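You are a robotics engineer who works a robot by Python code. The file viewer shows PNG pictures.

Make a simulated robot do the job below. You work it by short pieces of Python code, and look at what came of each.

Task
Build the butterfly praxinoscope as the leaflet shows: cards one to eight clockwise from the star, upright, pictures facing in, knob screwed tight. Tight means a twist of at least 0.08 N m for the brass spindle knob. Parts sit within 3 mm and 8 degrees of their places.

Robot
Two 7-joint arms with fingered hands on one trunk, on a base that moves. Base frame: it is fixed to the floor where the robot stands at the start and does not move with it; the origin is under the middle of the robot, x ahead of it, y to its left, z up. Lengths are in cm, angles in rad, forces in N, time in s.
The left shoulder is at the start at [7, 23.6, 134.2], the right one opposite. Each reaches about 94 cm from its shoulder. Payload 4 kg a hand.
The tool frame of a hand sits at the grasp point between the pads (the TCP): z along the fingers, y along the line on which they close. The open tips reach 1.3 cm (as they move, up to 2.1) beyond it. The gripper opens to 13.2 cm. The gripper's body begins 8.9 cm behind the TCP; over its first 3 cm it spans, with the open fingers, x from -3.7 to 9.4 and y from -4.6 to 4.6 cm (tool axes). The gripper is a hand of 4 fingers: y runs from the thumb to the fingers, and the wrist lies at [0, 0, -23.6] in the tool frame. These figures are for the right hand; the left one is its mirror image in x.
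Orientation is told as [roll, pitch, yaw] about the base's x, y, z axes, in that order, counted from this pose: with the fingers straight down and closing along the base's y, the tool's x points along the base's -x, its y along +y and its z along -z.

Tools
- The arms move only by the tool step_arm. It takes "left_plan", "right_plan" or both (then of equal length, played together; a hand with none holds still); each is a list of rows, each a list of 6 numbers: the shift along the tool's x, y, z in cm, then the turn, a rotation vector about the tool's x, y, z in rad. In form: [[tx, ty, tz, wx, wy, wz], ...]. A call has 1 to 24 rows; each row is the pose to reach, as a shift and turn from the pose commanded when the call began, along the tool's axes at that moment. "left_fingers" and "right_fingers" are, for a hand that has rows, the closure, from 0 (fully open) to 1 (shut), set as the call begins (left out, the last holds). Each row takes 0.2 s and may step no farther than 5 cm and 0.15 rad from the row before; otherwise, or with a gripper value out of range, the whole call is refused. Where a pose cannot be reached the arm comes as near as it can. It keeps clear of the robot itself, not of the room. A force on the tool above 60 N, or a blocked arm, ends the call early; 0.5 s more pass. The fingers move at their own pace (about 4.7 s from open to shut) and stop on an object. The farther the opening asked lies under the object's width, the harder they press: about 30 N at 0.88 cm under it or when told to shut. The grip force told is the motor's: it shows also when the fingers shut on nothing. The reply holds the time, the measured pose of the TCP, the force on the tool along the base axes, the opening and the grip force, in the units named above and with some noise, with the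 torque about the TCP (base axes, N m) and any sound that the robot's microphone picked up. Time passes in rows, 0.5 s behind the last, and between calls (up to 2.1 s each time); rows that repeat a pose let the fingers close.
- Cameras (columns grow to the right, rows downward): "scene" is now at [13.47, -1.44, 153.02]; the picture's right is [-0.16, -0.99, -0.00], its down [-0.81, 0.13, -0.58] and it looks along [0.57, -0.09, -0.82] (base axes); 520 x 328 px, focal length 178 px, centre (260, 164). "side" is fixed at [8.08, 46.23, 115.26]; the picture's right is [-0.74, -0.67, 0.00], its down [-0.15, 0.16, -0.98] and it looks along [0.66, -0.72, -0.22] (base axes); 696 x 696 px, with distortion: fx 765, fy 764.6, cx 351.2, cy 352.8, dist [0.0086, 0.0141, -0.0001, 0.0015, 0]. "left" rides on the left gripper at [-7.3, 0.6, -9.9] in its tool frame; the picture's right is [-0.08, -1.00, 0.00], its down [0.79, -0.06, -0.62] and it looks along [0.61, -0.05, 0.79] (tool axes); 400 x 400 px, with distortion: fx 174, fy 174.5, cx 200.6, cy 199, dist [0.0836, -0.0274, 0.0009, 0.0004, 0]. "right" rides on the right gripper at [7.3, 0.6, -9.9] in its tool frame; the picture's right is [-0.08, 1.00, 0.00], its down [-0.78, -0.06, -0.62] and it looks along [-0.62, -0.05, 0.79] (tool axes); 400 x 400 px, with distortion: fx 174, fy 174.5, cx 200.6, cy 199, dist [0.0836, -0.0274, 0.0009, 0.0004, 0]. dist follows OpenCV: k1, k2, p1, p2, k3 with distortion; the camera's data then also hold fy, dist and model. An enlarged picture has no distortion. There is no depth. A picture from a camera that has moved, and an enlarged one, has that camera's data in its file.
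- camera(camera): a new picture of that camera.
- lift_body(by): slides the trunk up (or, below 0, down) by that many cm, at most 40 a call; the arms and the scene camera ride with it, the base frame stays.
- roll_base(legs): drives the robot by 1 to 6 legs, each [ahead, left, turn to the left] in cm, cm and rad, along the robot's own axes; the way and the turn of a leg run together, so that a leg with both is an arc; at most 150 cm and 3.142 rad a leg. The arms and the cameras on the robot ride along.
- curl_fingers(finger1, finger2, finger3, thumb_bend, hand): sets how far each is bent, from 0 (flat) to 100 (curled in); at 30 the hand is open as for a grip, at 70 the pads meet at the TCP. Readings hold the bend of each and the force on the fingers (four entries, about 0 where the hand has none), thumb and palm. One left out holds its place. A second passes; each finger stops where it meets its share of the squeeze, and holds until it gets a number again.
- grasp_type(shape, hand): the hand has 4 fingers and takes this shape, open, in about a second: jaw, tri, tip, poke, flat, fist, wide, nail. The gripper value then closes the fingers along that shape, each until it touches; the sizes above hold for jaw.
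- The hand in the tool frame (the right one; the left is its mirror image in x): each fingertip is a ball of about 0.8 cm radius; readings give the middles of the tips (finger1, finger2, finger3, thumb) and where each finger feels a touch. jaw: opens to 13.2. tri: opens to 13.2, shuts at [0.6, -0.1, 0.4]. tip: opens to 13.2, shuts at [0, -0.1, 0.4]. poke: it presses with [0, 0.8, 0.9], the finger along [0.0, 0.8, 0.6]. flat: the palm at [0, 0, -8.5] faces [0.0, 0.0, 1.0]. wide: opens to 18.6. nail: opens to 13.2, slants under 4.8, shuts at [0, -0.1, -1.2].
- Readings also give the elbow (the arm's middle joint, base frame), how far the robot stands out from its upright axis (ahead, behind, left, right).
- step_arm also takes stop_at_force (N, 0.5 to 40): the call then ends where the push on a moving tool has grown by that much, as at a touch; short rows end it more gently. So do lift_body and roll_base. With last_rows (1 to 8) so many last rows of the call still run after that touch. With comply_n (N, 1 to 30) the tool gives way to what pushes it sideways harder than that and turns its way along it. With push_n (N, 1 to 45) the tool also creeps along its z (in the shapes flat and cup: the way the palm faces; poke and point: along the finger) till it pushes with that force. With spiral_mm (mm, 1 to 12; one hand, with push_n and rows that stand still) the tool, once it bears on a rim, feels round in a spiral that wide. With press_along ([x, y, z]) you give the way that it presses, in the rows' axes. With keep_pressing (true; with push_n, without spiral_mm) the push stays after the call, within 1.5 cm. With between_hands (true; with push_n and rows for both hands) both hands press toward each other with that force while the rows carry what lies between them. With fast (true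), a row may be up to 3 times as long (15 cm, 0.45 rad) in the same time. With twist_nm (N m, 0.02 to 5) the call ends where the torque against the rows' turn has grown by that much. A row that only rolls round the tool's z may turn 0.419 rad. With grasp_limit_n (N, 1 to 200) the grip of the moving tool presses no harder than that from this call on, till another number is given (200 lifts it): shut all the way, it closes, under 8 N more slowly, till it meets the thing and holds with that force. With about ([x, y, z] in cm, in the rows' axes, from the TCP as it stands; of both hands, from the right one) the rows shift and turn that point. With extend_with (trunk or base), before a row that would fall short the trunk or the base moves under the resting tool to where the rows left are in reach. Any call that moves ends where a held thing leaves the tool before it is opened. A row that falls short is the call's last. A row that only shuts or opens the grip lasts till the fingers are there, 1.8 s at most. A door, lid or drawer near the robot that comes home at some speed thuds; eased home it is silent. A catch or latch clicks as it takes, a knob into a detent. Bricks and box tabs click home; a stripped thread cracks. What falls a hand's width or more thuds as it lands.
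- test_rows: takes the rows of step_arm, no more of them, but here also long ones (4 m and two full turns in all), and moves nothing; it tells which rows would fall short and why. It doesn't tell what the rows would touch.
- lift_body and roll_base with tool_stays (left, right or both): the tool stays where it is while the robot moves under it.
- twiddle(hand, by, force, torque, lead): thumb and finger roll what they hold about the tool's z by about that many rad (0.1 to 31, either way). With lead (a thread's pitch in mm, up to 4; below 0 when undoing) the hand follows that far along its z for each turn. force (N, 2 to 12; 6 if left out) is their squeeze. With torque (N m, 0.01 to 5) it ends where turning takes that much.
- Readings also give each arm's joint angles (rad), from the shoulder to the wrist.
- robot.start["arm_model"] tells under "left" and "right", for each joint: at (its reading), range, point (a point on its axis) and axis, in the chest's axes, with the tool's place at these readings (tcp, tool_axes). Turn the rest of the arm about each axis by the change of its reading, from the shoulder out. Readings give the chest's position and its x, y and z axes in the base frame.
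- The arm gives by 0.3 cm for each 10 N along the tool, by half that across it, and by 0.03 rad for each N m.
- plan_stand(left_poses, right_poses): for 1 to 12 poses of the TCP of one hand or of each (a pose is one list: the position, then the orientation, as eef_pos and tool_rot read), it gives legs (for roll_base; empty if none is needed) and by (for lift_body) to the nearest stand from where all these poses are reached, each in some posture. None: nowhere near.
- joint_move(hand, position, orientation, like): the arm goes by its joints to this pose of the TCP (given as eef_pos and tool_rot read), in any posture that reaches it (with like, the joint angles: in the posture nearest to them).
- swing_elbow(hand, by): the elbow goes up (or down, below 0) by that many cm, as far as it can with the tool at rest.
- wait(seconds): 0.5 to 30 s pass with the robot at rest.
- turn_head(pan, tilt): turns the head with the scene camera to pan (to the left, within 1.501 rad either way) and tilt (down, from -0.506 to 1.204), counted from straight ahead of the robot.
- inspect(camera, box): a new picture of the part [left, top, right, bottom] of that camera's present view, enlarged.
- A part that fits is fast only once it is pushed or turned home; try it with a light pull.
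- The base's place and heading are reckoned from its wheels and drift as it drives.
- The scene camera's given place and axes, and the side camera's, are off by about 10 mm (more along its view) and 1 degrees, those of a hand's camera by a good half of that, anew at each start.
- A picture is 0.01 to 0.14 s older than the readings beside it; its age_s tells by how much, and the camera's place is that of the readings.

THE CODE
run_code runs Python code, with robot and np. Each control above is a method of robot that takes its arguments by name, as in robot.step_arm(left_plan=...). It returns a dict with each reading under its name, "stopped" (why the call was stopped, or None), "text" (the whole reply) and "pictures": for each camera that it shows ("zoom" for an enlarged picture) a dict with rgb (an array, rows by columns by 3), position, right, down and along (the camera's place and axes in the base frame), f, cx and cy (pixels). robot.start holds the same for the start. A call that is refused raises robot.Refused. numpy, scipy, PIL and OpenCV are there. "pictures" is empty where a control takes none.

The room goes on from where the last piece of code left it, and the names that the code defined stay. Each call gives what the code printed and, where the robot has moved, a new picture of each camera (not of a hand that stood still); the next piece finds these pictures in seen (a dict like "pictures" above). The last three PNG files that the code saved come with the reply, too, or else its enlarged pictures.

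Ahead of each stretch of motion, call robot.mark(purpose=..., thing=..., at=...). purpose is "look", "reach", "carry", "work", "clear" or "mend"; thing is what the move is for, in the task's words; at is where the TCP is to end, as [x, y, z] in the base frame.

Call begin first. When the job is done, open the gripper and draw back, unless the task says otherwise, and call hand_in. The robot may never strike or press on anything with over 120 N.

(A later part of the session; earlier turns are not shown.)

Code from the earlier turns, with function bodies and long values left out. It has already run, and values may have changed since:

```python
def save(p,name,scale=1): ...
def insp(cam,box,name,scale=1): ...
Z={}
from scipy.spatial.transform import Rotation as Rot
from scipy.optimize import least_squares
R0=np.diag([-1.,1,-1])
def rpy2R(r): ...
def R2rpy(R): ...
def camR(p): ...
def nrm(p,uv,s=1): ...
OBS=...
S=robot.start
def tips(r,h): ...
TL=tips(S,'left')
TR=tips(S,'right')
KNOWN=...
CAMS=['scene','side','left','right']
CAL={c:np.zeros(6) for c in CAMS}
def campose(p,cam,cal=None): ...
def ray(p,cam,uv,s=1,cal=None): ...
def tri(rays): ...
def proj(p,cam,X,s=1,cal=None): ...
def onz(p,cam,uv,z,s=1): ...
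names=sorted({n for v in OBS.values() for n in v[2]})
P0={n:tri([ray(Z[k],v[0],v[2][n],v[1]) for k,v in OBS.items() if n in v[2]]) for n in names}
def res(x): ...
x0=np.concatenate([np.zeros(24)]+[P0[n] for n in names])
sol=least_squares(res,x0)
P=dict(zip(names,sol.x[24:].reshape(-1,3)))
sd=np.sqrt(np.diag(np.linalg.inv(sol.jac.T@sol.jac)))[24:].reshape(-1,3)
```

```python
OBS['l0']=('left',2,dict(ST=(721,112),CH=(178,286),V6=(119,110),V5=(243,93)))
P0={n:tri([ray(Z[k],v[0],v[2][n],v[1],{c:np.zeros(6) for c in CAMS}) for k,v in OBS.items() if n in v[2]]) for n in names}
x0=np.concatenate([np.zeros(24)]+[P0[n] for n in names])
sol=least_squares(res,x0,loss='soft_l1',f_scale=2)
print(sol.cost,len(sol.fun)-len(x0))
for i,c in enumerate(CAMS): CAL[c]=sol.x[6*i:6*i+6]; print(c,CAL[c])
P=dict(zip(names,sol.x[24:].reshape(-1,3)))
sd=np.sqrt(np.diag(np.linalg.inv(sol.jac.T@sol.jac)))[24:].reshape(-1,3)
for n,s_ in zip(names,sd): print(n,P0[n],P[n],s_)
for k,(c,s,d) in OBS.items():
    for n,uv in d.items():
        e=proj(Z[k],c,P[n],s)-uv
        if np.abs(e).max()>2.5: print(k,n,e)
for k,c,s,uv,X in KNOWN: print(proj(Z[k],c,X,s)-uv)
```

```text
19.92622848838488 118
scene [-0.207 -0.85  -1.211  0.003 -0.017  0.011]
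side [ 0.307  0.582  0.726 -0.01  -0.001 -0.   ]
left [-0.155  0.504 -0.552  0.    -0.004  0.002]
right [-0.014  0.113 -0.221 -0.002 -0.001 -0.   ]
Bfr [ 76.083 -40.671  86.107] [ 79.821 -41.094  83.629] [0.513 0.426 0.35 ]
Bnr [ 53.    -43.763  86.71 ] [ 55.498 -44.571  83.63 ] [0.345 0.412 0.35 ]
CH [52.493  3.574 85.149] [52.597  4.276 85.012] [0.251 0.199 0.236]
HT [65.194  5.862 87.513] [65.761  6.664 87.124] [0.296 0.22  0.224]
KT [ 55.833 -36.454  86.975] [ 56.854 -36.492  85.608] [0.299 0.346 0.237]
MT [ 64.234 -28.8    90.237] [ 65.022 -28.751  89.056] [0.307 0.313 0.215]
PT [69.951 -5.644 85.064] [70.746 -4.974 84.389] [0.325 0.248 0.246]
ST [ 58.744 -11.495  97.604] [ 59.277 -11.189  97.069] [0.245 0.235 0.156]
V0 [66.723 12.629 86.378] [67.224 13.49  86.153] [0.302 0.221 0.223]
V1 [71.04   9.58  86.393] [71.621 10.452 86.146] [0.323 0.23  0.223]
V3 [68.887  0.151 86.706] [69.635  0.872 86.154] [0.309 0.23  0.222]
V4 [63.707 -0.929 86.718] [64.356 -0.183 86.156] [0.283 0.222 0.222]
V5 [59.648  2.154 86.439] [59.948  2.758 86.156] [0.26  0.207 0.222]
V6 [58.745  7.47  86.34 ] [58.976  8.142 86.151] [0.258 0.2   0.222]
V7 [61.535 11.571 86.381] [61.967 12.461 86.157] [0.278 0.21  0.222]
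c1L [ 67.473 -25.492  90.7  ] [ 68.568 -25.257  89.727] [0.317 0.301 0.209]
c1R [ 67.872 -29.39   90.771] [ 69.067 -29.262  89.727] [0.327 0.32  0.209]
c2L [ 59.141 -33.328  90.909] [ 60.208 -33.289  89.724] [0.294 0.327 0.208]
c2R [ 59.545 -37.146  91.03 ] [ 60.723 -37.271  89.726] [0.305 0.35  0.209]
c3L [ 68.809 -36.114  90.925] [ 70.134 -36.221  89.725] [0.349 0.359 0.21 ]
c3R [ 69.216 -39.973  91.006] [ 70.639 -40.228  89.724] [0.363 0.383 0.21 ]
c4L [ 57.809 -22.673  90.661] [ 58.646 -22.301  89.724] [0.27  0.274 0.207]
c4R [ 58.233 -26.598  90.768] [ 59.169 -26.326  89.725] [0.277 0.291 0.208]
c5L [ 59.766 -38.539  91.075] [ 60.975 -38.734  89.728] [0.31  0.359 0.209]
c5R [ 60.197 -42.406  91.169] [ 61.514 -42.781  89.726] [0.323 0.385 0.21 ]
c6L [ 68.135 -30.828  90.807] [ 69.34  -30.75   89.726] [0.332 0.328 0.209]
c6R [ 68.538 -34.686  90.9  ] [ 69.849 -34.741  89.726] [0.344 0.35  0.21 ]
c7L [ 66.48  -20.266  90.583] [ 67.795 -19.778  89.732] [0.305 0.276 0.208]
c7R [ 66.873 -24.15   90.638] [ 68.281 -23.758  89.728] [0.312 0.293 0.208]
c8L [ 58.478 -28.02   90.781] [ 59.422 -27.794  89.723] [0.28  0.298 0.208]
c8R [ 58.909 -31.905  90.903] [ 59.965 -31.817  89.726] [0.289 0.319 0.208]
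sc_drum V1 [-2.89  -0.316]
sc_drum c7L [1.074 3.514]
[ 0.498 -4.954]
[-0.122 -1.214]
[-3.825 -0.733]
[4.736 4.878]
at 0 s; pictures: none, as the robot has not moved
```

```python
zb=83.63
def onaxis(p,cam,uv,xy,s=1):
    o,d=ray(p,cam,uv,s); t=((np.array(xy[:2])-o[:2])@d[:2])/(d[:2]@d[:2]); X=o+t*d
    n=np.array([d[1],-d[0]])/np.linalg.norm(d[:2])
    return float((X[:2]-xy[:2])@n),float(X[2])
print('shoulder',[onaxis(Z['sd_stand'],'side',uv,P['ST']) for uv in [(290,281),(383,281),(325,200),(347,200),(196,392),(477,392),(196,412),(325,80),(347,80)]])
print('cap',[onaxis(Z['sd_stand'],'side',uv,P['CH']) for uv in [(58,588),(252,580),(60,615),(252,608),(140,567),(169,567)]])
print('knob',[onaxis(Z['sd_cards'],'side',uv,P['KT'],1.5) for uv in [(873,538),(999,540),(871,607),(995,610),(893,520),(981,520)]])
print('hub',[onaxis(Z['sd_drum'],'side',uv,P['HT']) for uv in [(296,236),(382,234),(303,352),(386,350),(318,222),(357,222)]])
pv=[onz(Z['sd_cards'],'side',uv,P['MT'][2],1.5) for uv in [(254,371),(308,398),(418,406),(515,393),(542,362),(480,336),(380,328),(288,339)]]
for v in pv: d=v-P['MT']; print('prism',v,np.hypot(*d[:2]),np.degrees(np.arctan2(d[1],d[0])))
print('rack',[onz(Z['sd_cards'],'side',uv,zb,1.5) for uv in [(394,766),(464,779),(588,708)]])
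q=onz(Z['sd_cards'],'side',(464,779),zb,1.5); print(onaxis(Z['sd_cards'],'side',(465,722),q,1.5))
print('leaflet',onz(Z['sc_drum'],'scene',(218,137),82.7,2),onz(Z['sc_cards'],'scene',(386,108),82.7,2))
sp=S['pictures']
print('leaf top',tri([ray(sp['side'],'side',(256,214)),ray(sp['scene'],'scene',(292.5,75.3))]),tri([ray(sp['side'],'side',(338,400)),ray(Z['sc_cards'],'scene',(386,108),2)]))
RP=[[70.4,-38.2,89,0,0,1.71],[68,-21.8,89,0,0,-1.43],[69.6,-32.7,89,0,0,-1.43],[65.1,-10.4,94,0,0,1.71],[53.5,-12,94,0,0,1.71],[62.8,-6.5,94,0,0,-0.65],[56.85,-36.5,85,0,0,0.14],[59.3,-11.2,98,0,0,0.14]]
LP=[[65.8,6.65,84.5,0,0,0.187],[59.3,-11.2,90,0,0,1.71],[65,-28.75,88.5,0,0,0.14],[52.6,4.3,84.5,0,0,0]]
print(robot.plan_stand(right_poses=RP)['text'])
print(robot.plan_stand(left_poses=LP)['text'])
print(robot.plan_stand(left_poses=LP,right_poses=RP)['text'])
```

```text
shoulder [(-1.6464376555455318, 88.47551968364142), (1.7193630703007385, 88.48263989352255), (-0.3795495270368361, 91.52331771731335), (0.4098635141713363, 91.52463477811563), (-5.097480836026852, 84.31265421319861), (5.17626836319123, 84.33867156901945), (-5.107907316586214, 83.53434774943823), (-0.3794782223392574, 95.95493343222789), (0.3998118126067046, 95.9559185775579)]
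cap [(-2.8210377151917, 84.52103875592344), (2.905336025219662, 84.5456331493536), (-2.7863135179636673, 83.64964943760735), (2.898458743651661, 83.63974152178183), (-0.3998020733506185, 85.03183983462128), (0.4547961484320739, 84.99750867149848)]
knob [(-1.2791655958474388, 85.1430787454276), (1.2887317947221435, 85.26190217822254), (-1.2577993712292643, 83.63512957592269), (1.2793129260395149, 83.73823140816086), (-0.8865965348314271, 85.55676884939993), (0.9038271488847114, 85.6683777264858)]
hub [(-0.8877015373901549, 86.88392341233025), (0.9252721546788618, 86.75485176438832), (-0.8848397142647324, 84.18593516683369), (0.8798560162650056, 84.045243183931), (-0.40979314475525724, 87.15703632952322), (0.41046852876415796, 87.07839307549521)]
prism [ 66.833 -26.265  89.056] 3.0759296620897194 53.914304582002266
prism [ 64.741 -25.417  89.056] 3.346318445543368 94.81557475183683
prism [ 62.753 -26.428  89.056] 3.246619083164219 134.32205461562643
prism [ 61.895 -28.501  89.056] 3.1365808121487024 175.42300748471112
prism [ 62.89  -30.788  89.056] 2.948670484457265 -136.3055974555078
prism [ 65.078 -31.599  89.056] 2.8486766778099817 -88.86414257717955
prism [ 67.036 -30.706  89.056] 2.807231437402541 -44.13327943277173
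prism [ 67.91  -28.699  89.056] 2.8891716082973584 1.0320366371354313
rack [array([ 59.444, -21.538,  83.63 ]), array([ 58.039, -21.865,  83.63 ]), array([ 58.638, -26.697,  83.63 ])]
(-0.006200257776450737, 84.76045586090136)
leaflet [75.203  9.979 82.7  ] [ 80.684 -31.34   82.7  ]
leaf top [ 95.081 -29.109 108.53 ] [ 80.901 -31.436  82.471]
legs: [[15.0, 0.0, 0.0]]
by: 0.0
legs: [[15.0, -22.5, 0.0]]
by: 0.0
legs: None
by: None
at 0 s; pictures: scene, side
```

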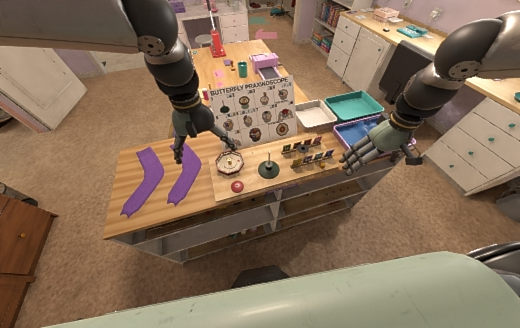

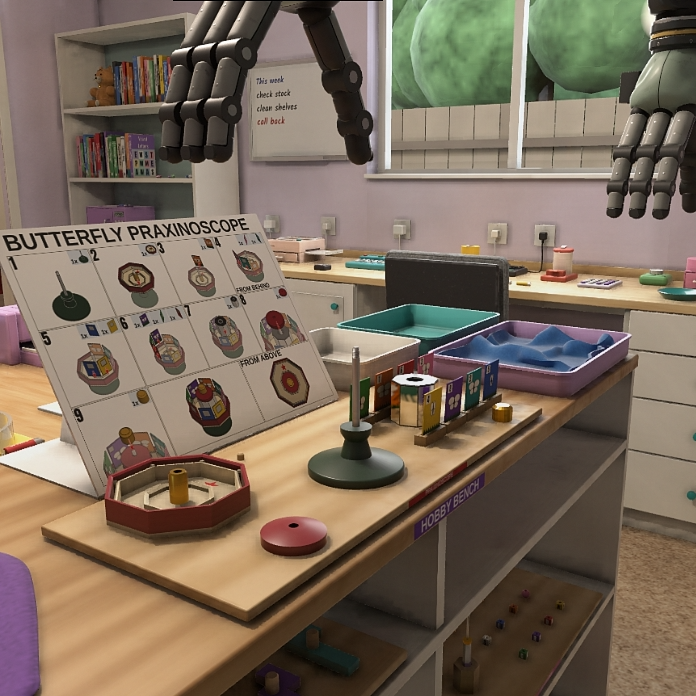

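```python
AM=S['arm_model']
def rotm(a,t):
    K=np.array([[0,-a[2],a[1]],[a[2],0,-a[0]],[-a[1],a[0],0]]); return np.eye(3)+np.sin(t)*K+(1-np.cos(t))*K@K
AX={h:[np.array(a)/np.linalg.norm(a) for a in AM[h]['axis']] for h in AM}
def fk(h,q):
    m=AM[h]; R=np.eye(3); t=np.zeros(3); pts=[]; axs=[]
    for i in range(7):
        a=AX[h][i]; p=np.array(m['point'][i]); pts.append(R@p+t); axs.append(R@a)
        Ri=rotm(a,q[i]-m['at'][i]); t=t+R@(p-Ri@p); R=R@Ri
    return R@np.array(m['tcp'])+t, R@np.array(m['tool_axes']).T, np.array(pts), np.array(axs)
def ik(h,pos,R,q0,it=120):
    rg=np.array(AM[h]['range']); q=np.array(q0,float); mid=rg.mean(1); hw=(rg[:,1]-rg[:,0])/2
    for k in range(it):
        p,Rc,pts,axs=fk(h,q)
        e=np.concatenate([(pos-p)/30,Rot.from_matrix(R@Rc.T).as_rotvec()])
        J=np.vstack([np.cross(axs,p-pts).T/30,axs.T])
        Jp=J.T@np.linalg.inv(J@J.T+1e-3*np.eye(6))
        u=(q-mid)/hw
        dq=Jp@e+(np.eye(7)-Jp@J)@(-0.3*u**5/hw)*(k<it-8)
        dq*=min(1,.25/(np.abs(dq).max()+1e-9)); q=np.clip(q+dq,rg[:,0],rg[:,1])
    return q,np.linalg.norm(e[:3])*30+np.linalg.norm(e[3:])*10,np.minimum(q-rg[:,0],rg[:,1]-q).min()
def Rz(a): return rotm([0,0,1],a)
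def check(stand,verbose=True):
    bx,by,th,dz=stand; out=[]
    for h,PP in (('right',RP),('left',LP)):
        for p in PP:
            pos=Rz(-th)@(np.array(p[:3])-[bx+.4,by,134.07+dz]); R=Rz(-th)@rpy2R(p[3:])
            best=None
            for q7 in (-1.8,1.8):
                q0=np.array(AM[h]['at']); q0[6]=q7
                r=ik(h,pos,R,q0,70)
                if best is None or r[1]-r[2]<best[1]-best[2]: best=r
            if verbose: print(h,p,best[0],round(best[1],2),round(best[2],2))
            out.append(best)
    return out
for st in [(15,-12,0,0),(15,-12,0,-8),(15,-10,-.15,-5)]:
    print(st); check(st)
p=insp('left',[130,80,290,240],'a.png',2); Z['l_base']=p
print(onz(sp['scene'],'scene',(105,238),82.5),onz(sp['scene'],'scene',(400,158),82.5))
```

```text
(15, -12, 0, 0)
right [70.4, -38.2, 89, 0, 0, 1.71] [-1.152  2.566  0.564  1.611 -0.69   0.232 -0.611] 10.17 0.0
right [68, -21.8, 89, 0, 0, -1.43] [-1.152  2.566  0.824  1.713 -0.835  0.113  2.815] 21.55 0.0
right [69.6, -32.7, 89, 0, 0, -1.43] [-1.152  2.566  0.662  1.656 -0.749  0.182  2.621] 13.43 0.0
right [65.1, -10.4, 94, 0, 0, 1.71] [-1.152  2.566  1.024  1.783 -0.978  0.116 -0.096] 27.01 0.0
right [53.5, -12, 94, 0, 0, 1.71] [-1.152  2.566  1.053  2.121 -1.005 -0.046  0.166] 22.58 0.0
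right [62.8, -6.5, 94, 0, 0, -0.65] [-1.152  2.566  1.066  1.829 -0.993  0.086  2.371] 30.31 0.0
right [56.85, -36.5, 85, 0, 0, 0.14] [-1.152  2.566  0.442  2.008 -0.568 -0.107  1.138] 8.81 0.0
right [59.3, -11.2, 98, 0, 0, 0.14] [-1.152  2.566  1.111  1.962 -1.063  0.102  1.6  ] 21.28 0.0
left [65.8, 6.65, 84.5, 0, 0, 0.187] [ 1.455  0.558 -2.001  1.606 -1.085 -0.113 -1.913] 0.0 0.38
left [59.3, -11.2, 90, 0, 0, 1.71] [ 1.621  0.136 -2.056  1.733 -1.091 -0.023  0.147] 0.0 0.37
left [65, -28.75, 88.5, 0, 0, 0.14] [ 1.445 -0.401 -2.002  0.826 -1.212  0.168 -1.7  ] 1.34 0.0
left [52.6, 4.3, 84.5, 0, 0, 0] [ 1.42   0.623 -2.045  2.037 -1.111 -0.351 -1.781] 0.0 0.36
(15, -12, 0, -8)
right [70.4, -38.2, 89, 0, 0, 1.71] [-1.152  2.566  0.696  1.676 -0.898  0.28  -0.656] 0.88 0.0
right [68, -21.8, 89, 0, 0, -1.43] [-1.152  2.566  0.959  1.743 -1.009  0.195  2.799] 14.54 0.0
right [69.6, -32.7, 89, 0, 0, -1.43] [-1.152  2.566  0.801  1.709 -0.947  0.241  2.589] 5.07 0.0
right [65.1, -10.4, 94, 0, 0, 1.71] [-1.152  2.566  1.154  1.782 -1.128  0.225 -0.11 ] 21.94 0.0
right [53.5, -12, 94, 0, 0, 1.71] [-1.152  2.566  1.217  2.145 -1.145  0.115  0.189] 16.77 0.0
right [62.8, -6.5, 94, 0, 0, -0.65] [-1.152  2.566  1.191  1.826 -1.128  0.205  2.362] 25.34 0.0
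right [56.85, -36.5, 85, 0, 0, 0.14] [-1.147  2.469  0.615  2.127 -0.827 -0.038  1.136] 0.0 0.01
right [59.3, -11.2, 98, 0, 0, 0.14] [-1.152  2.566  1.265  1.961 -1.216  0.237  1.593] 16.82 0.0
left [65.8, 6.65, 84.5, 0, 0, 0.187] [ 1.687  0.577 -2.08   1.76  -1.118  0.017 -1.794] 0.0 0.35
left [59.3, -11.2, 90, 0, 0, 1.71] [ 1.845  0.144 -2.056  1.855 -1.073  0.144  0.248] 0.0 0.39
left [65, -28.75, 88.5, 0, 0, 0.14] [ 1.695 -0.387 -2.043  1.043 -1.169  0.357 -1.527] 0.0 0.01
left [52.6, 4.3, 84.5, 0, 0, 0] [ 1.691  0.619 -2.108  2.206 -1.132 -0.186 -1.623] 0.0 0.31
(15, -10, -0.15, -5)
right [70.4, -38.2, 89, 0, 0, 1.71] [-1.152  2.566  0.761  1.526 -0.875  0.299 -0.742] 12.76 0.0
right [68, -21.8, 89, 0, 0, -1.43] [-1.152  2.566  0.966  1.679 -0.962  0.175  2.726] 23.59 0.0
right [69.6, -32.7, 89, 0, 0, -1.43] [-1.152  2.566  0.84   1.589 -0.912  0.248  2.505] 15.84 0.0
right [65.1, -10.4, 94, 0, 0, 1.71] [-1.152  2.566  1.139  1.769 -1.069  0.181 -0.163] 29.4 0.0
right [53.5, -12, 94, 0, 0, 1.71] [-1.152  2.566  1.181  2.108 -1.091  0.06   0.089] 22.88 0.0
right [62.8, -6.5, 94, 0, 0, -0.65] [-1.152  2.566  1.175  1.827 -1.075  0.152  2.312] 32.3 0.0
right [56.85, -36.5, 85, 0, 0, 0.14] [-1.152  2.566  0.644  1.974 -0.758  0.001  1.048] 7.1 0.0
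right [59.3, -11.2, 98, 0, 0, 0.14] [-1.152  2.566  1.231  1.935 -1.149  0.189  1.52 ] 23.39 0.0
left [65.8, 6.65, 84.5, 0, 0, 0.187] [ 1.59   0.753 -2.042  1.835 -1.126 -0.099 -1.75 ] 0.0 0.34
left [59.3, -11.2, 90, 0, 0, 1.71] [ 1.77   0.267 -2.078  1.912 -1.083  0.039  0.322] 0.0 0.38
left [65, -28.75, 88.5, 0, 0, 0.14] [ 1.632 -0.237 -2.037  1.126 -1.156  0.258 -1.449] 0.0 0.16
left [52.6, 4.3, 84.5, 0, 0, 0] [ 1.563  0.753 -2.088  2.241 -1.152 -0.317 -1.57 ] 0.0 0.27
[39.568 57.131 82.5  ] [ 55.919 -76.858  82.5  ]
at 0 s; pictures: a.png
```

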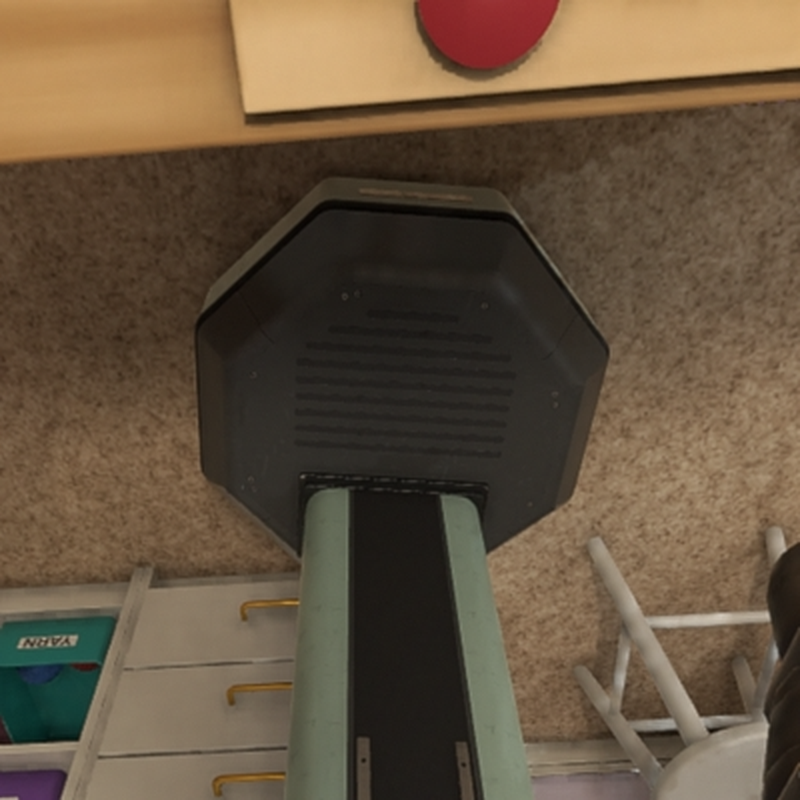

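```python
for z in (5,15,25): print(z,[onz(Z['l_base'],'left',uv,z,2) for uv in [(327,177),(500,188),(197,315),(609,347)]])
QN={'left':np.array([1.6,.4,-2.05,1.7,-1.1,0,0]),'right':np.array([1.6,.4,2.05,1.7,-1.1,0,0])}
def check(stand):
    bx,by,th,dz=stand
    for h,PP in (('right',RP),('left',LP)):
        for p in PP:
            pos=Rz(-th)@(np.array(p[:3])-[bx+.4,by,134.07+dz]); R=Rz(-th)@rpy2R(p[3:])
            r=ik(h,pos,R,QN[h],90); print(h,p,r[0],round(r[1],2),round(r[2],2))
RP+= [[62,-30,108,0,0,1.71],[61.2,-40.7,89,0,0,-1.43],[55.8,-15.9,94,0,0,-.65]]
LP+= [[65,-28.75,100,0,0,0.14],[58,18,100,0,0,1.0]]
check((13,-17,0,0))
qa=np.array(S['right_joint angles']); qb=ik('right',np.array([62-13.4,-13,108-134]),rpy2R([0,0,1.71]),QN['right'])[0]
for t in np.linspace(0,1,9):
    p,R,pts,_=fk('right',qa+(qb-qa)*t); print(p+[13.4,-17,134],R[:,2],pts[3]+[13.4,-17,134])
print(robot.plan_stand(left_poses=[[p[0]-13,p[1]+17]+p[2:] for p in LP])['text'])
print(robot.plan_stand(right_poses=[[p[0]-13,p[1]+17]+p[2:] for p in RP])['text'])
```

```text
5 [array([26.408, 11.359,  5.   ]), array([ 26.752, -10.904,   5.   ]), array([ 7.047, 28.567,  5.   ]), array([  6.755, -30.227,   5.   ])]
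15 [array([28.755, 11.217, 15.   ]), array([29.071, -9.215, 15.   ]), array([10.985, 27.012, 15.   ]), array([ 10.718, -26.951,  15.   ])]
25 [array([31.103, 11.076, 25.   ]), array([31.39 , -7.527, 25.   ]), array([14.924, 25.457, 25.   ]), array([ 14.68 , -23.675,  25.   ])]
right [70.4, -38.2, 89, 0, 0, 1.71] [ 1.831 -0.401  2.566  1.502  0.688  0.292  0.341] 1.52 0.0
right [68, -21.8, 89, 0, 0, -1.43] [ 1.089 -0.361  2.566  0.035 -1.466  2.007  1.077] 16.76 0.0
right [69.6, -32.7, 89, 0, 0, -1.43] [ 1.135 -0.185  2.566  0.035 -1.466  2.007  0.834] 16.85 0.0
right [65.1, -10.4, 94, 0, 0, 1.71] [ 2.231 -0.401  2.566  1.975  0.673  0.134  0.812] 44.5 0.0
right [53.5, -12, 94, 0, 0, 1.71] [ 2.406 -0.401  2.566  2.509  0.624 -0.258  0.883] 50.47 0.0
right [62.8, -6.5, 94, 0, 0, -0.65] [ 2.967  2.566  2.235  2.183 -1.466  0.206  3.002] 76.73 0.0
right [56.85, -36.5, 85, 0, 0, 0.14] [ 1.86  -0.401  2.566  1.969  0.586 -0.077  1.808] 13.53 0.0
right [59.3, -11.2, 98, 0, 0, 0.14] [ 2.439 -0.401  2.566  2.251  0.736  0.022  2.353] 44.79 0.0
right [62, -30, 108, 0, 0, 1.71] [ 2.477 -0.401  2.566  2.05   0.83   0.39   0.369] 16.45 0.0
right [61.2, -40.7, 89, 0, 0, -1.43] [ 1.576  0.163  2.566  0.987 -1.466  2.007 -0.414] 43.72 0.0
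right [55.8, -15.9, 94, 0, 0, -0.65] [ 2.353 -0.401  2.566  2.377  0.615 -0.12   3.002] 43.32 0.0
left [65.8, 6.65, 84.5, 0, 0, 0.187] [ 1.449  0.639 -1.986  1.536 -1.083 -0.08  -2.057] 0.0 0.38
left [59.3, -11.2, 90, 0, 0, 1.71] [ 1.622  0.27  -2.062  1.756 -1.093 -0.033  0.034] 0.0 0.37
left [65, -28.75, 88.5, 0, 0, 0.14] [ 1.485 -0.271 -2.01   0.988 -1.176  0.156 -1.694] 0.0 0.13
left [52.6, 4.3, 84.5, 0, 0, 0] [ 1.399  0.773 -1.998  2.    -1.114 -0.33  -1.965] 0.0 0.35
left [65, -28.75, 100, 0, 0, 0.14] [ 1.81  -0.241 -2.056  1.221 -1.131  0.402 -1.508] 0.0 0.16
left [58, 18, 100, 0, 0, 1.0] [ 1.941  1.087 -2.144  2.01  -1.284  0.054 -1.259] 0.0 0.18
[ 51.89  -54.424 111.286] [ 0.005 -0.002 -1.   ] [ 28.672 -68.811 152.368]
[ 63.457 -42.035 136.172] [ 0.617  0.495 -0.612] [ 22.098 -73.445 145.068]
[ 50.573 -40.694 167.563] [0.636 0.741 0.215] [ 21.724 -75.22  135.465]
[ 18.776 -51.829 179.592] [0.012 0.635 0.773] [ 27.761 -73.823 127.748]
[ -7.423 -68.842 161.757] [-0.725  0.289  0.626] [ 37.774 -69.171 125.495]
[ -7.111 -81.    128.431] [-0.998 -0.056 -0.036] [ 47.496 -61.5   130.1  ]
[ 18.156 -79.952 104.229] [-0.707 -0.196 -0.68 ] [ 52.564 -51.432 139.953]
[ 47.951 -64.744 101.26 ] [-0.212 -0.099 -0.972] [ 50.522 -39.967 150.942]
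[ 63.321 -42.201 111.505] [ 0.102  0.093 -0.991] [ 42.114 -28.391 158.215]
legs: [[7.5, 0.0, 0.0]]
by: 0.0
legs: [[0.0, 0.0, 0.262]]
by: 0.0
at 0 s; pictures: scene, side
```

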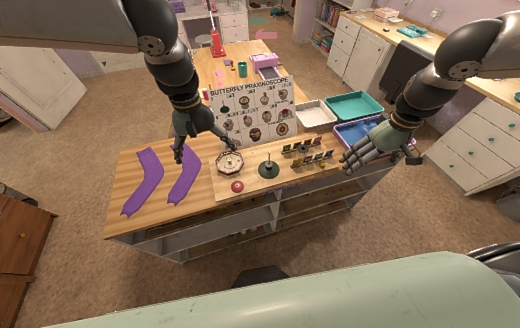

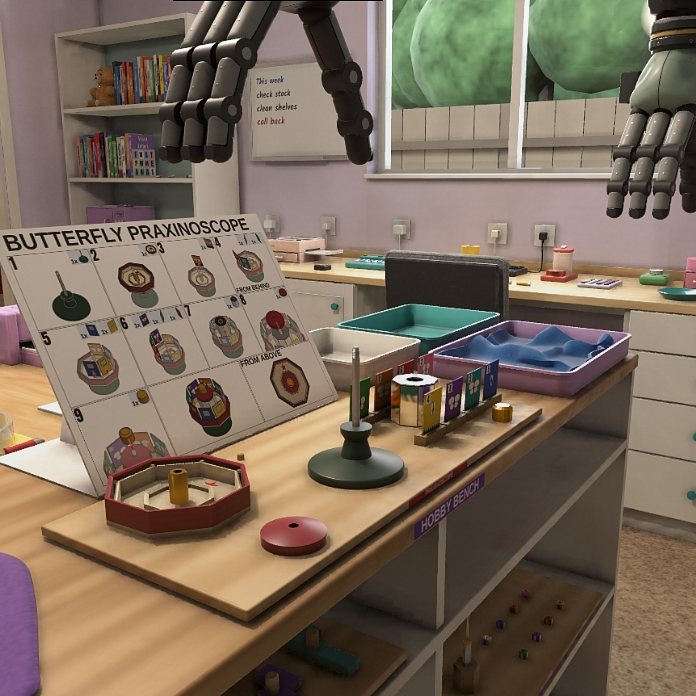

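```python
QN['right']=np.array([1.6,.4,-2.05,1.7,-1.1,0,0])
LPs=LP; LP=[]
check((14,-17,0,0)); LP=LPs
qa=np.array(S['right_joint angles']); qb=ik('right',np.array([62-14.4,-13,108-134]),rpy2R([0,0,1.71]),QN['right'])[0]
for t in np.linspace(0,1,9):
    p,R,pts,_=fk('right',qa+(qb-qa)*t); print(p+[14.4,-17,134],R[:,2],pts[3]+[14.4,-17,134])
for p in LP:
    print(p,robot.plan_stand(left_poses=[[p[0]-14,p[1]+17]+p[2:]])['text'].replace('\n',' '))
for p in RP:
    print(p,robot.plan_stand(right_poses=[[p[0]-14,p[1]+17]+p[2:]])['text'].replace('\n',' '))
```

```text
right [70.4, -38.2, 89, 0, 0, 1.71] [ 1.559  0.547 -2.016  1.464 -1.122  0.039 -0.782] 0.0 0.34
right [68, -21.8, 89, 0, 0, -1.43] [ 1.505  0.211 -1.932  1.393 -1.191  0.004  2.624] 0.0 0.28
right [69.6, -32.7, 89, 0, 0, -1.43] [ 1.522  0.453 -1.951  1.465 -1.167  0.001  2.449] 0.0 0.3
right [65.1, -10.4, 94, 0, 0, 1.71] [ 1.679 -0.082 -2.038  1.362 -1.123  0.204 -0.245] 0.0 0.32
right [53.5, -12, 94, 0, 0, 1.71] [ 1.73  -0.015 -2.028  1.824 -1.086  0.046  0.103] 0.0 0.38
right [62.8, -6.5, 94, 0, 0, -0.65] [ 1.649 -0.166 -1.988  1.324 -1.169  0.18   2.159] 0.0 0.24
right [56.85, -36.5, 85, 0, 0, 0.14] [ 1.427  0.697 -1.99   1.904 -1.116 -0.262  1.028] 0.0 0.35
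right [59.3, -11.2, 98, 0, 0, 0.14] [ 1.817 -0.024 -2.023  1.669 -1.091  0.205  1.546] 0.0 0.38
right [62, -30, 108, 0, 0, 1.71] [ 2.112  0.474 -2.118  1.974 -1.127  0.335 -0.268] 0.0 0.34
right [61.2, -40.7, 89, 0, 0, -1.43] [ 1.521  0.777 -1.961  1.838 -1.168 -0.14   2.469] 0.0 0.3
right [55.8, -15.9, 94, 0, 0, -0.65] [ 1.71   0.108 -2.02   1.843 -1.116  0.024  2.359] 0.0 0.35
[ 52.89  -54.424 111.286] [ 0.005 -0.002 -1.   ] [ 29.672 -68.811 152.368]
[ 52.469 -56.229 110.076] [ 0.078  0.173 -0.982] [ 24.026 -72.714 146.873]
[ 53.2   -53.301 107.619] [ 0.125  0.37  -0.921] [ 22.359 -74.826 139.578]
[ 55.036 -46.618 105.882] [ 0.113  0.542 -0.832] [ 24.984 -75.039 132.826]
[ 56.669 -38.135 105.69 ] [ 0.034  0.646 -0.762] [ 30.961 -73.413 128.765]
[ 57.11  -30.314 106.312] [-0.079  0.647 -0.758] [ 38.415 -70.154 128.722]
[ 56.927 -25.494 106.525] [-0.159  0.53  -0.833] [ 45.127 -65.57  132.879]
[ 58.039 -25.263 106.352] [-0.139  0.304 -0.943] [ 49.157 -60.022 140.32 ]
[ 62. -30. 108.] [ 0. -0. -1.] [ 49.309 -53.865 149.368]
[65.8, 6.65, 84.5, 0, 0, 0.187] legs: [] by: 0.0
[59.3, -11.2, 90, 0, 0, 1.71] legs: [] by: 0.0
[65, -28.75, 88.5, 0, 0, 0.14] legs: [[0.0, -7.5, 0.0]] by: 0.0
[52.6, 4.3, 84.5, 0, 0, 0] legs: [] by: 0.0
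[65, -28.75, 100, 0, 0, 0.14] legs: [] by: -10.0
[58, 18, 100, 0, 0, 1.0] legs: [] by: 0.0
[70.4, -38.2, 89, 0, 0, 1.71] legs: [] by: 0.0
[68, -21.8, 89, 0, 0, -1.43] legs: [] by: 0.0
[69.6, -32.7, 89, 0, 0, -1.43] legs: [] by: 0.0
[65.1, -10.4, 94, 0, 0, 1.71] legs: [[0.0, 0.0, 0.262]] by: 0.0
[53.5, -12, 94, 0, 0, 1.71] legs: [] by: -10.0
[62.8, -6.5, 94, 0, 0, -0.65] legs: [[0.0, 7.5, 0.0]] by: 10.0
[56.85, -36.5, 85, 0, 0, 0.14] legs: [] by: 0.0
[59.3, -11.2, 98, 0, 0, 0.14] legs: [[7.5, 0.0, 0.0]] by: 0.0
[62, -30, 108, 0, 0, 1.71] legs: [] by: 0.0
[61.2, -40.7, 89, 0, 0, -1.43] legs: [] by: 0.0
[55.8, -15.9, 94, 0, 0, -0.65] legs: [] by: -10.0
at 0 s; pictures: scene, side
```

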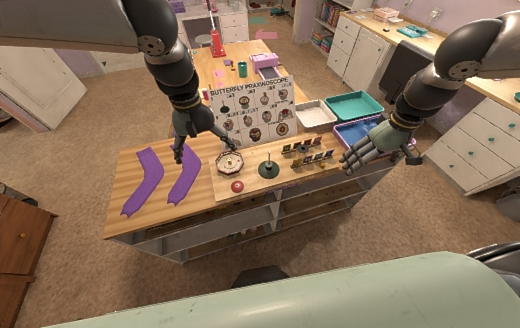

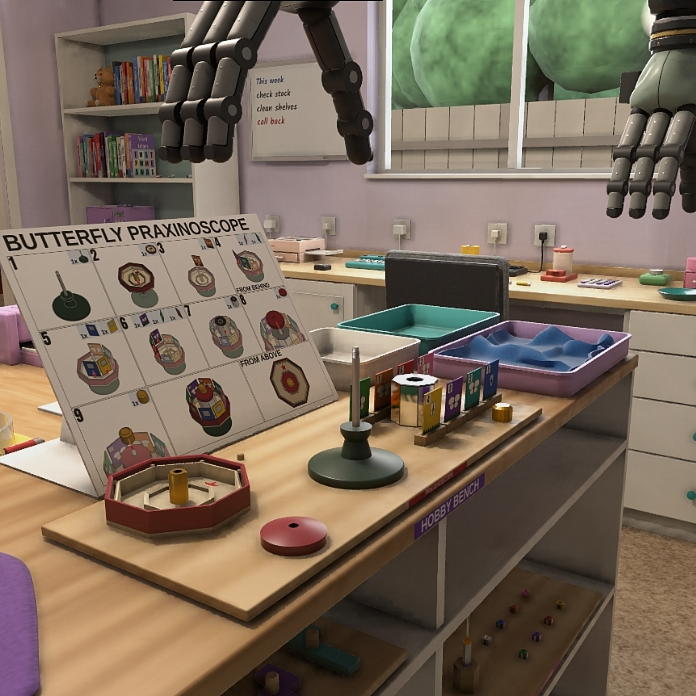

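```python
CMD={h:(np.array(S[h+'_eef_pos']),rpy2R([0,0,0])) for h in ('left','right')}
def rel(h,pos,R):
    p0,R_=CMD[h]; return list(map(float,np.concatenate([R_.T@(np.array(pos)-p0),Rot.from_matrix(R_.T@R).as_rotvec()])))
def Y(y): return rpy2R([0,0,y])
for x,y,z in [(51,-11.75,88.5),(51,-11.75,100),(51,-6.6,94),(51,-6.6,102),(39.5,-5,94),(39.5,-5,102),(48.8,-10.5,94),(45,-5.8,102),(45,0,102),(39.5,0,102),(39.5,4,102)]:
    r=robot.test_rows(left_plan=[rel('left',[x,y,z],Y(.3))]); print((x,y,z),r['text'].replace('\n',' | '))
```

```text
(51, -11.75, 88.5) every row is in reach | left fingertips at the last pose, as now bent (base frame): [[50.8, -3.8, 88.1], [48.6, -4.4, 88.1], [46.4, -5.1, 88.1], [53.1, -18.8, 88.2]]
(51, -11.75, 100) every row is in reach | left fingertips at the last pose, as now bent (base frame): [[50.8, -3.8, 99.6], [48.6, -4.4, 99.6], [46.4, -5.1, 99.6], [53.1, -18.8, 99.7]]
(51, -6.6, 94) every row is in reach | left fingertips at the last pose, as now bent (base frame): [[50.8, 1.4, 93.6], [48.6, 0.7, 93.6], [46.4, 0.0, 93.6], [53.1, -13.6, 93.7]]
(51, -6.6, 102) every row is in reach | left fingertips at the last pose, as now bent (base frame): [[50.8, 1.4, 101.6], [48.6, 0.7, 101.6], [46.4, 0.0, 101.6], [53.1, -13.6, 101.7]]
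(39.5, -5, 94) every row is in reach | left fingertips at the last pose, as now bent (base frame): [[39.3, 3.0, 93.6], [37.1, 2.3, 93.6], [34.9, 1.6, 93.6], [41.6, -12.0, 93.7]]
(39.5, -5, 102) every row is in reach | left fingertips at the last pose, as now bent (base frame): [[39.3, 3.0, 101.6], [37.1, 2.3, 101.6], [34.9, 1.6, 101.6], [41.6, -12.0, 101.7]]
(48.8, -10.5, 94) every row is in reach | left fingertips at the last pose, as now bent (base frame): [[48.6, -2.5, 93.6], [46.4, -3.2, 93.6], [44.2, -3.9, 93.6], [50.9, -17.5, 93.7]]
(45, -5.8, 102) every row is in reach | left fingertips at the last pose, as now bent (base frame): [[44.8, 2.2, 101.6], [42.6, 1.5, 101.6], [40.4, 0.8, 101.6], [47.1, -12.8, 101.7]]
(45, 0, 102) every row is in reach | left fingertips at the last pose, as now bent (base frame): [[44.8, 8.0, 101.6], [42.6, 7.3, 101.6], [40.4, 6.6, 101.6], [47.1, -7.0, 101.7]]
(39.5, 0, 102) every row is in reach | left fingertips at the last pose, as now bent (base frame): [[39.3, 8.0, 101.6], [37.1, 7.3, 101.6], [34.9, 6.6, 101.6], [41.6, -7.0, 101.7]]
(39.5, 4, 102) every row is in reach | left fingertips at the last pose, as now bent (base frame): [[39.3, 12.0, 101.6], [37.1, 11.3, 101.6], [34.9, 10.6, 101.6], [41.6, -3.0, 101.7]]
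at 0 s; pictures: scene, side
```

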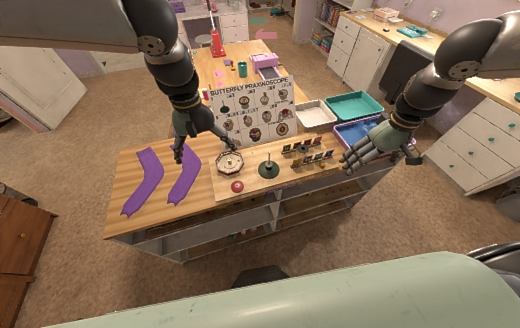

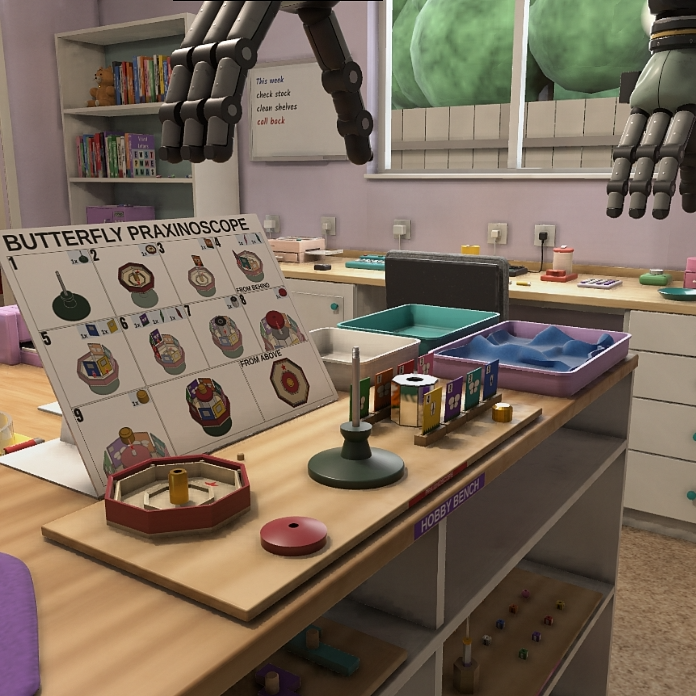

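```python
robot.mark(purpose='reach',thing='drum',at=[65.8,6.65,85.6])
r=robot.roll_base(legs=[[13,-16.5,0]]); print(r['text']); LAST=r
```

```text
time: 2.2
left_eef_pos: [60.78, -7.86, 116.16]
left_tool_rot: [0.003, 0.003, 0.001]
left_contact_force: [-0.4, 0.4, -0.4]
left_torque: [0.0, -0.01, -0.01]
left_opening: 13.17
left_grip_force: 0.1
left_shape: jaw
left_bend: [30.0, 30.0, 30.0, 30.0]
left_finger forces: [0.0, 0.0, 0.1, 0.0, 0.0, 0.0]
left_fingertips: [[-2.3, 7.4, 0.45], [-0.02, 7.39, 0.53], [2.34, 7.41, 0.54], [0.03, -7.59, 0.41]]
left_joint angles: [2.257, 0.391, -2.025, 1.932, -1.19, 0.529, -1.644]
left_elbow: [46.49, 17.19, 153.99]
right_eef_pos: [52.21, -54.47, 111.14]
right_tool_rot: [0.004, 0.003, 0.0]
right_contact_force: [-0.2, -0.1, 0.7]
right_torque: [0.03, 0.03, -0.01]
right_opening: 13.2
right_grip_force: 0.0
right_shape: jaw
right_bend: [30.0, 30.0, 30.0, 30.0]
right_finger forces: [0.1, 0.1, 0.0, 0.1, 0.0, 0.1]
right_fingertips: [[2.25, 7.47, 0.49], [-0.01, 7.42, 0.55], [-2.29, 7.45, 0.43], [-0.02, -7.54, 0.42]]
right_joint angles: [-0.297, 2.161, 0.253, 2.26, -1.124, 0.367, 0.939]
right_elbow: [28.79, -68.68, 152.63]
trunk travel left (down, up): [-82.1, 11.9]
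robot x, y, heading: [13.02, -16.55, -0.004]
stands out: [57.8, 28.8, 41.2, 60.8]
chest position: [13.49, -16.95, 134.24]
chest axes: [[1.0, -0.0004, -0.0037], [0.0004, 1.0, 0.0019], [0.0037, -0.0019, 1.0]]
head pan, tilt: [-0.157, 0.955]
at 2 s; pictures: scene, right, left, side
```

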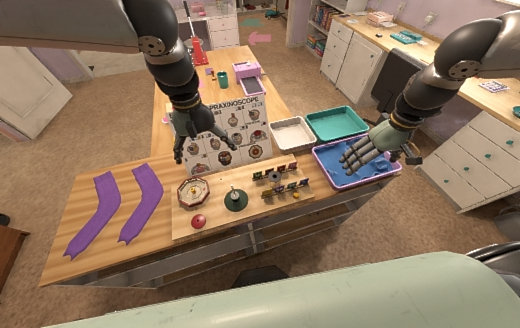

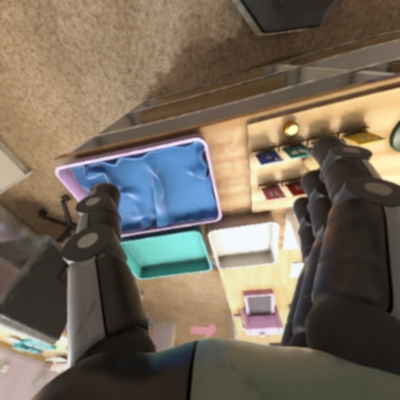

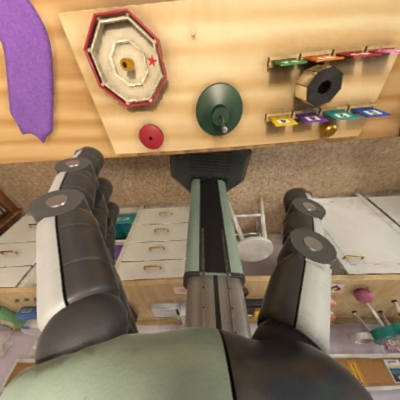

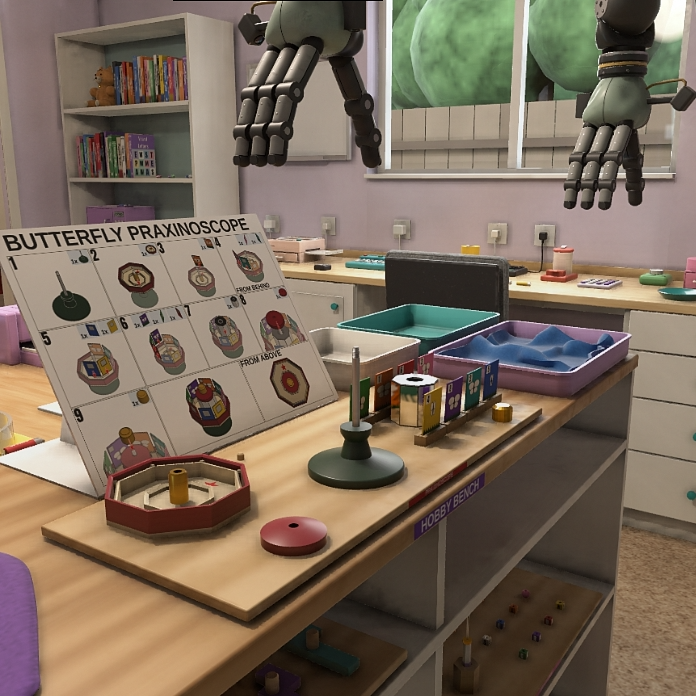

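```python
R1=r
Z['l1a']=insp('left',[75,0,255,160],'a.png',2.5)
Z['l1b']=insp('left',[255,30,400,150],'b.png',2.5)
Z['sc1a']=insp('scene',[172,175,259,230],'c.png',2)
```

```text
at 2 s; pictures: a.png, b.png, c.png
```

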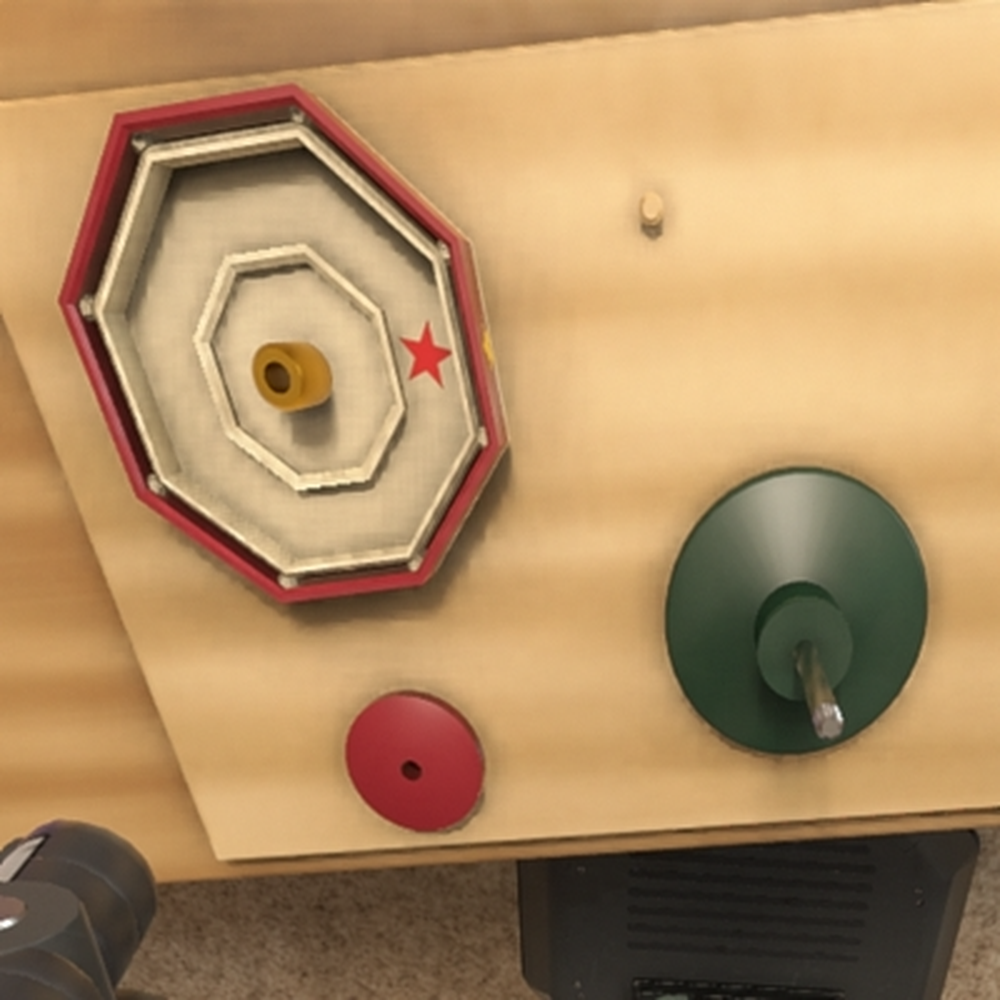

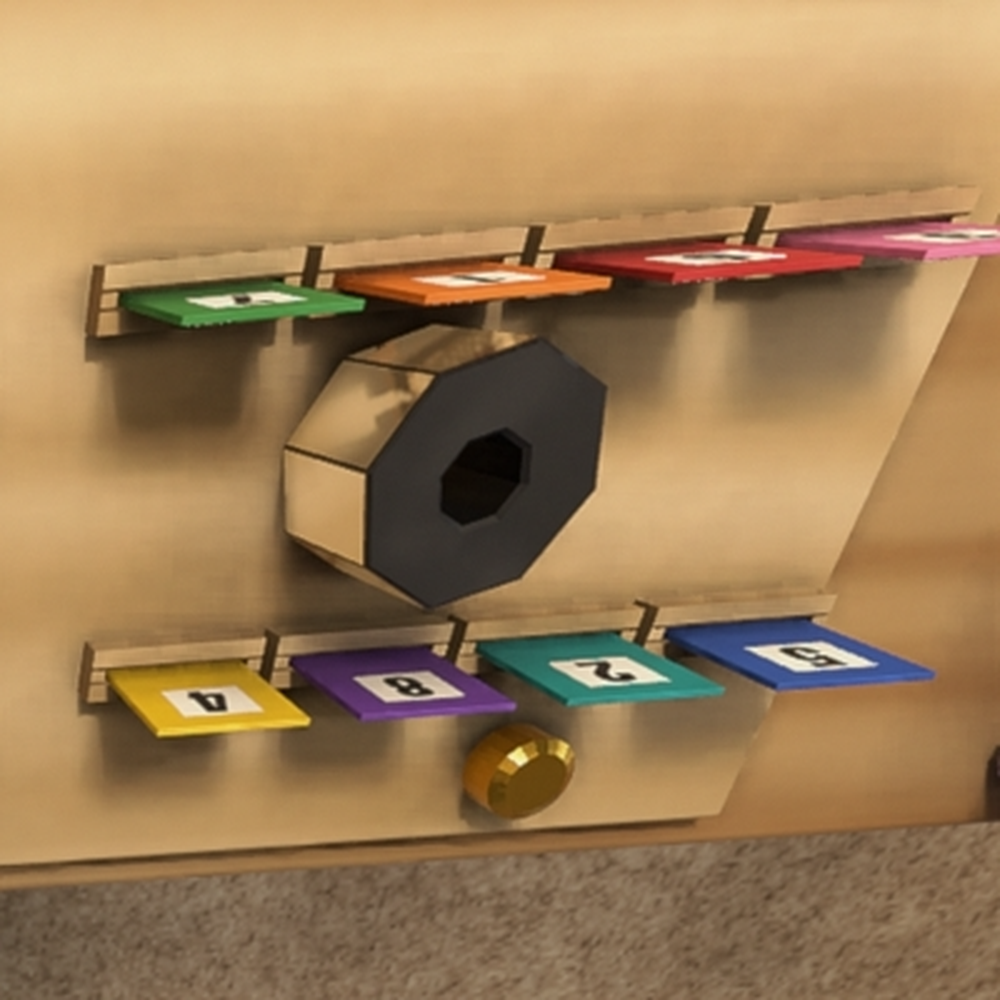

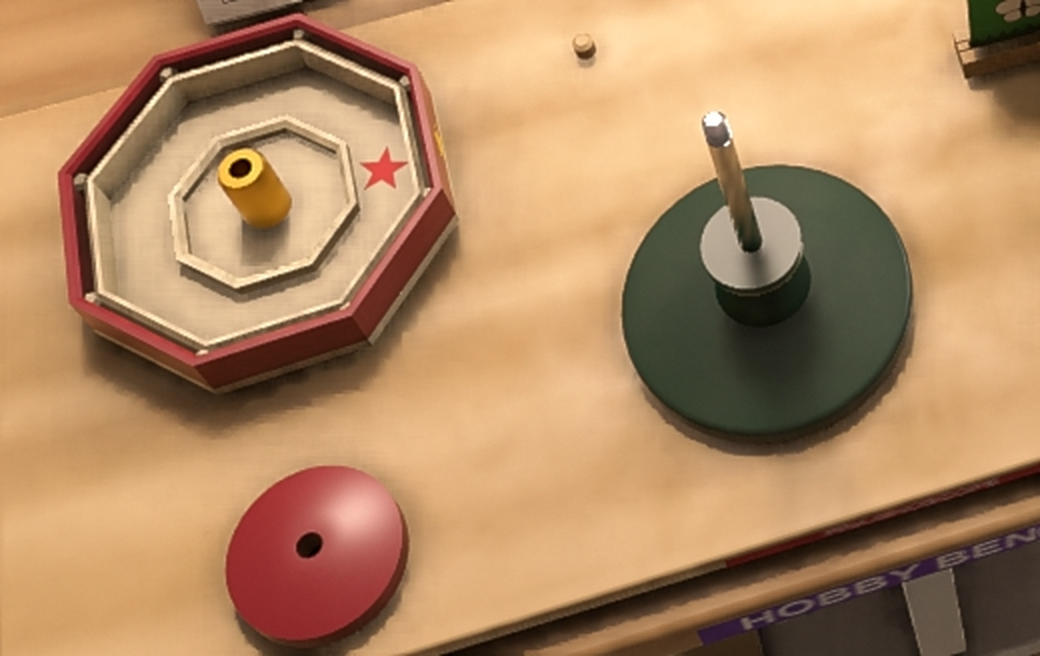

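```python
Z['sd_hl']=insp('side',[225,30,395,200],'a.png',1.5)
Z['sd_hr']=insp('side',[545,110,661,226],'b.png',1.5)
Z['sc1b']=insp('scene',[228,152,315,207],'c.png',2)
```

```text
at 2 s; pictures: a.png, b.png, c.png
```

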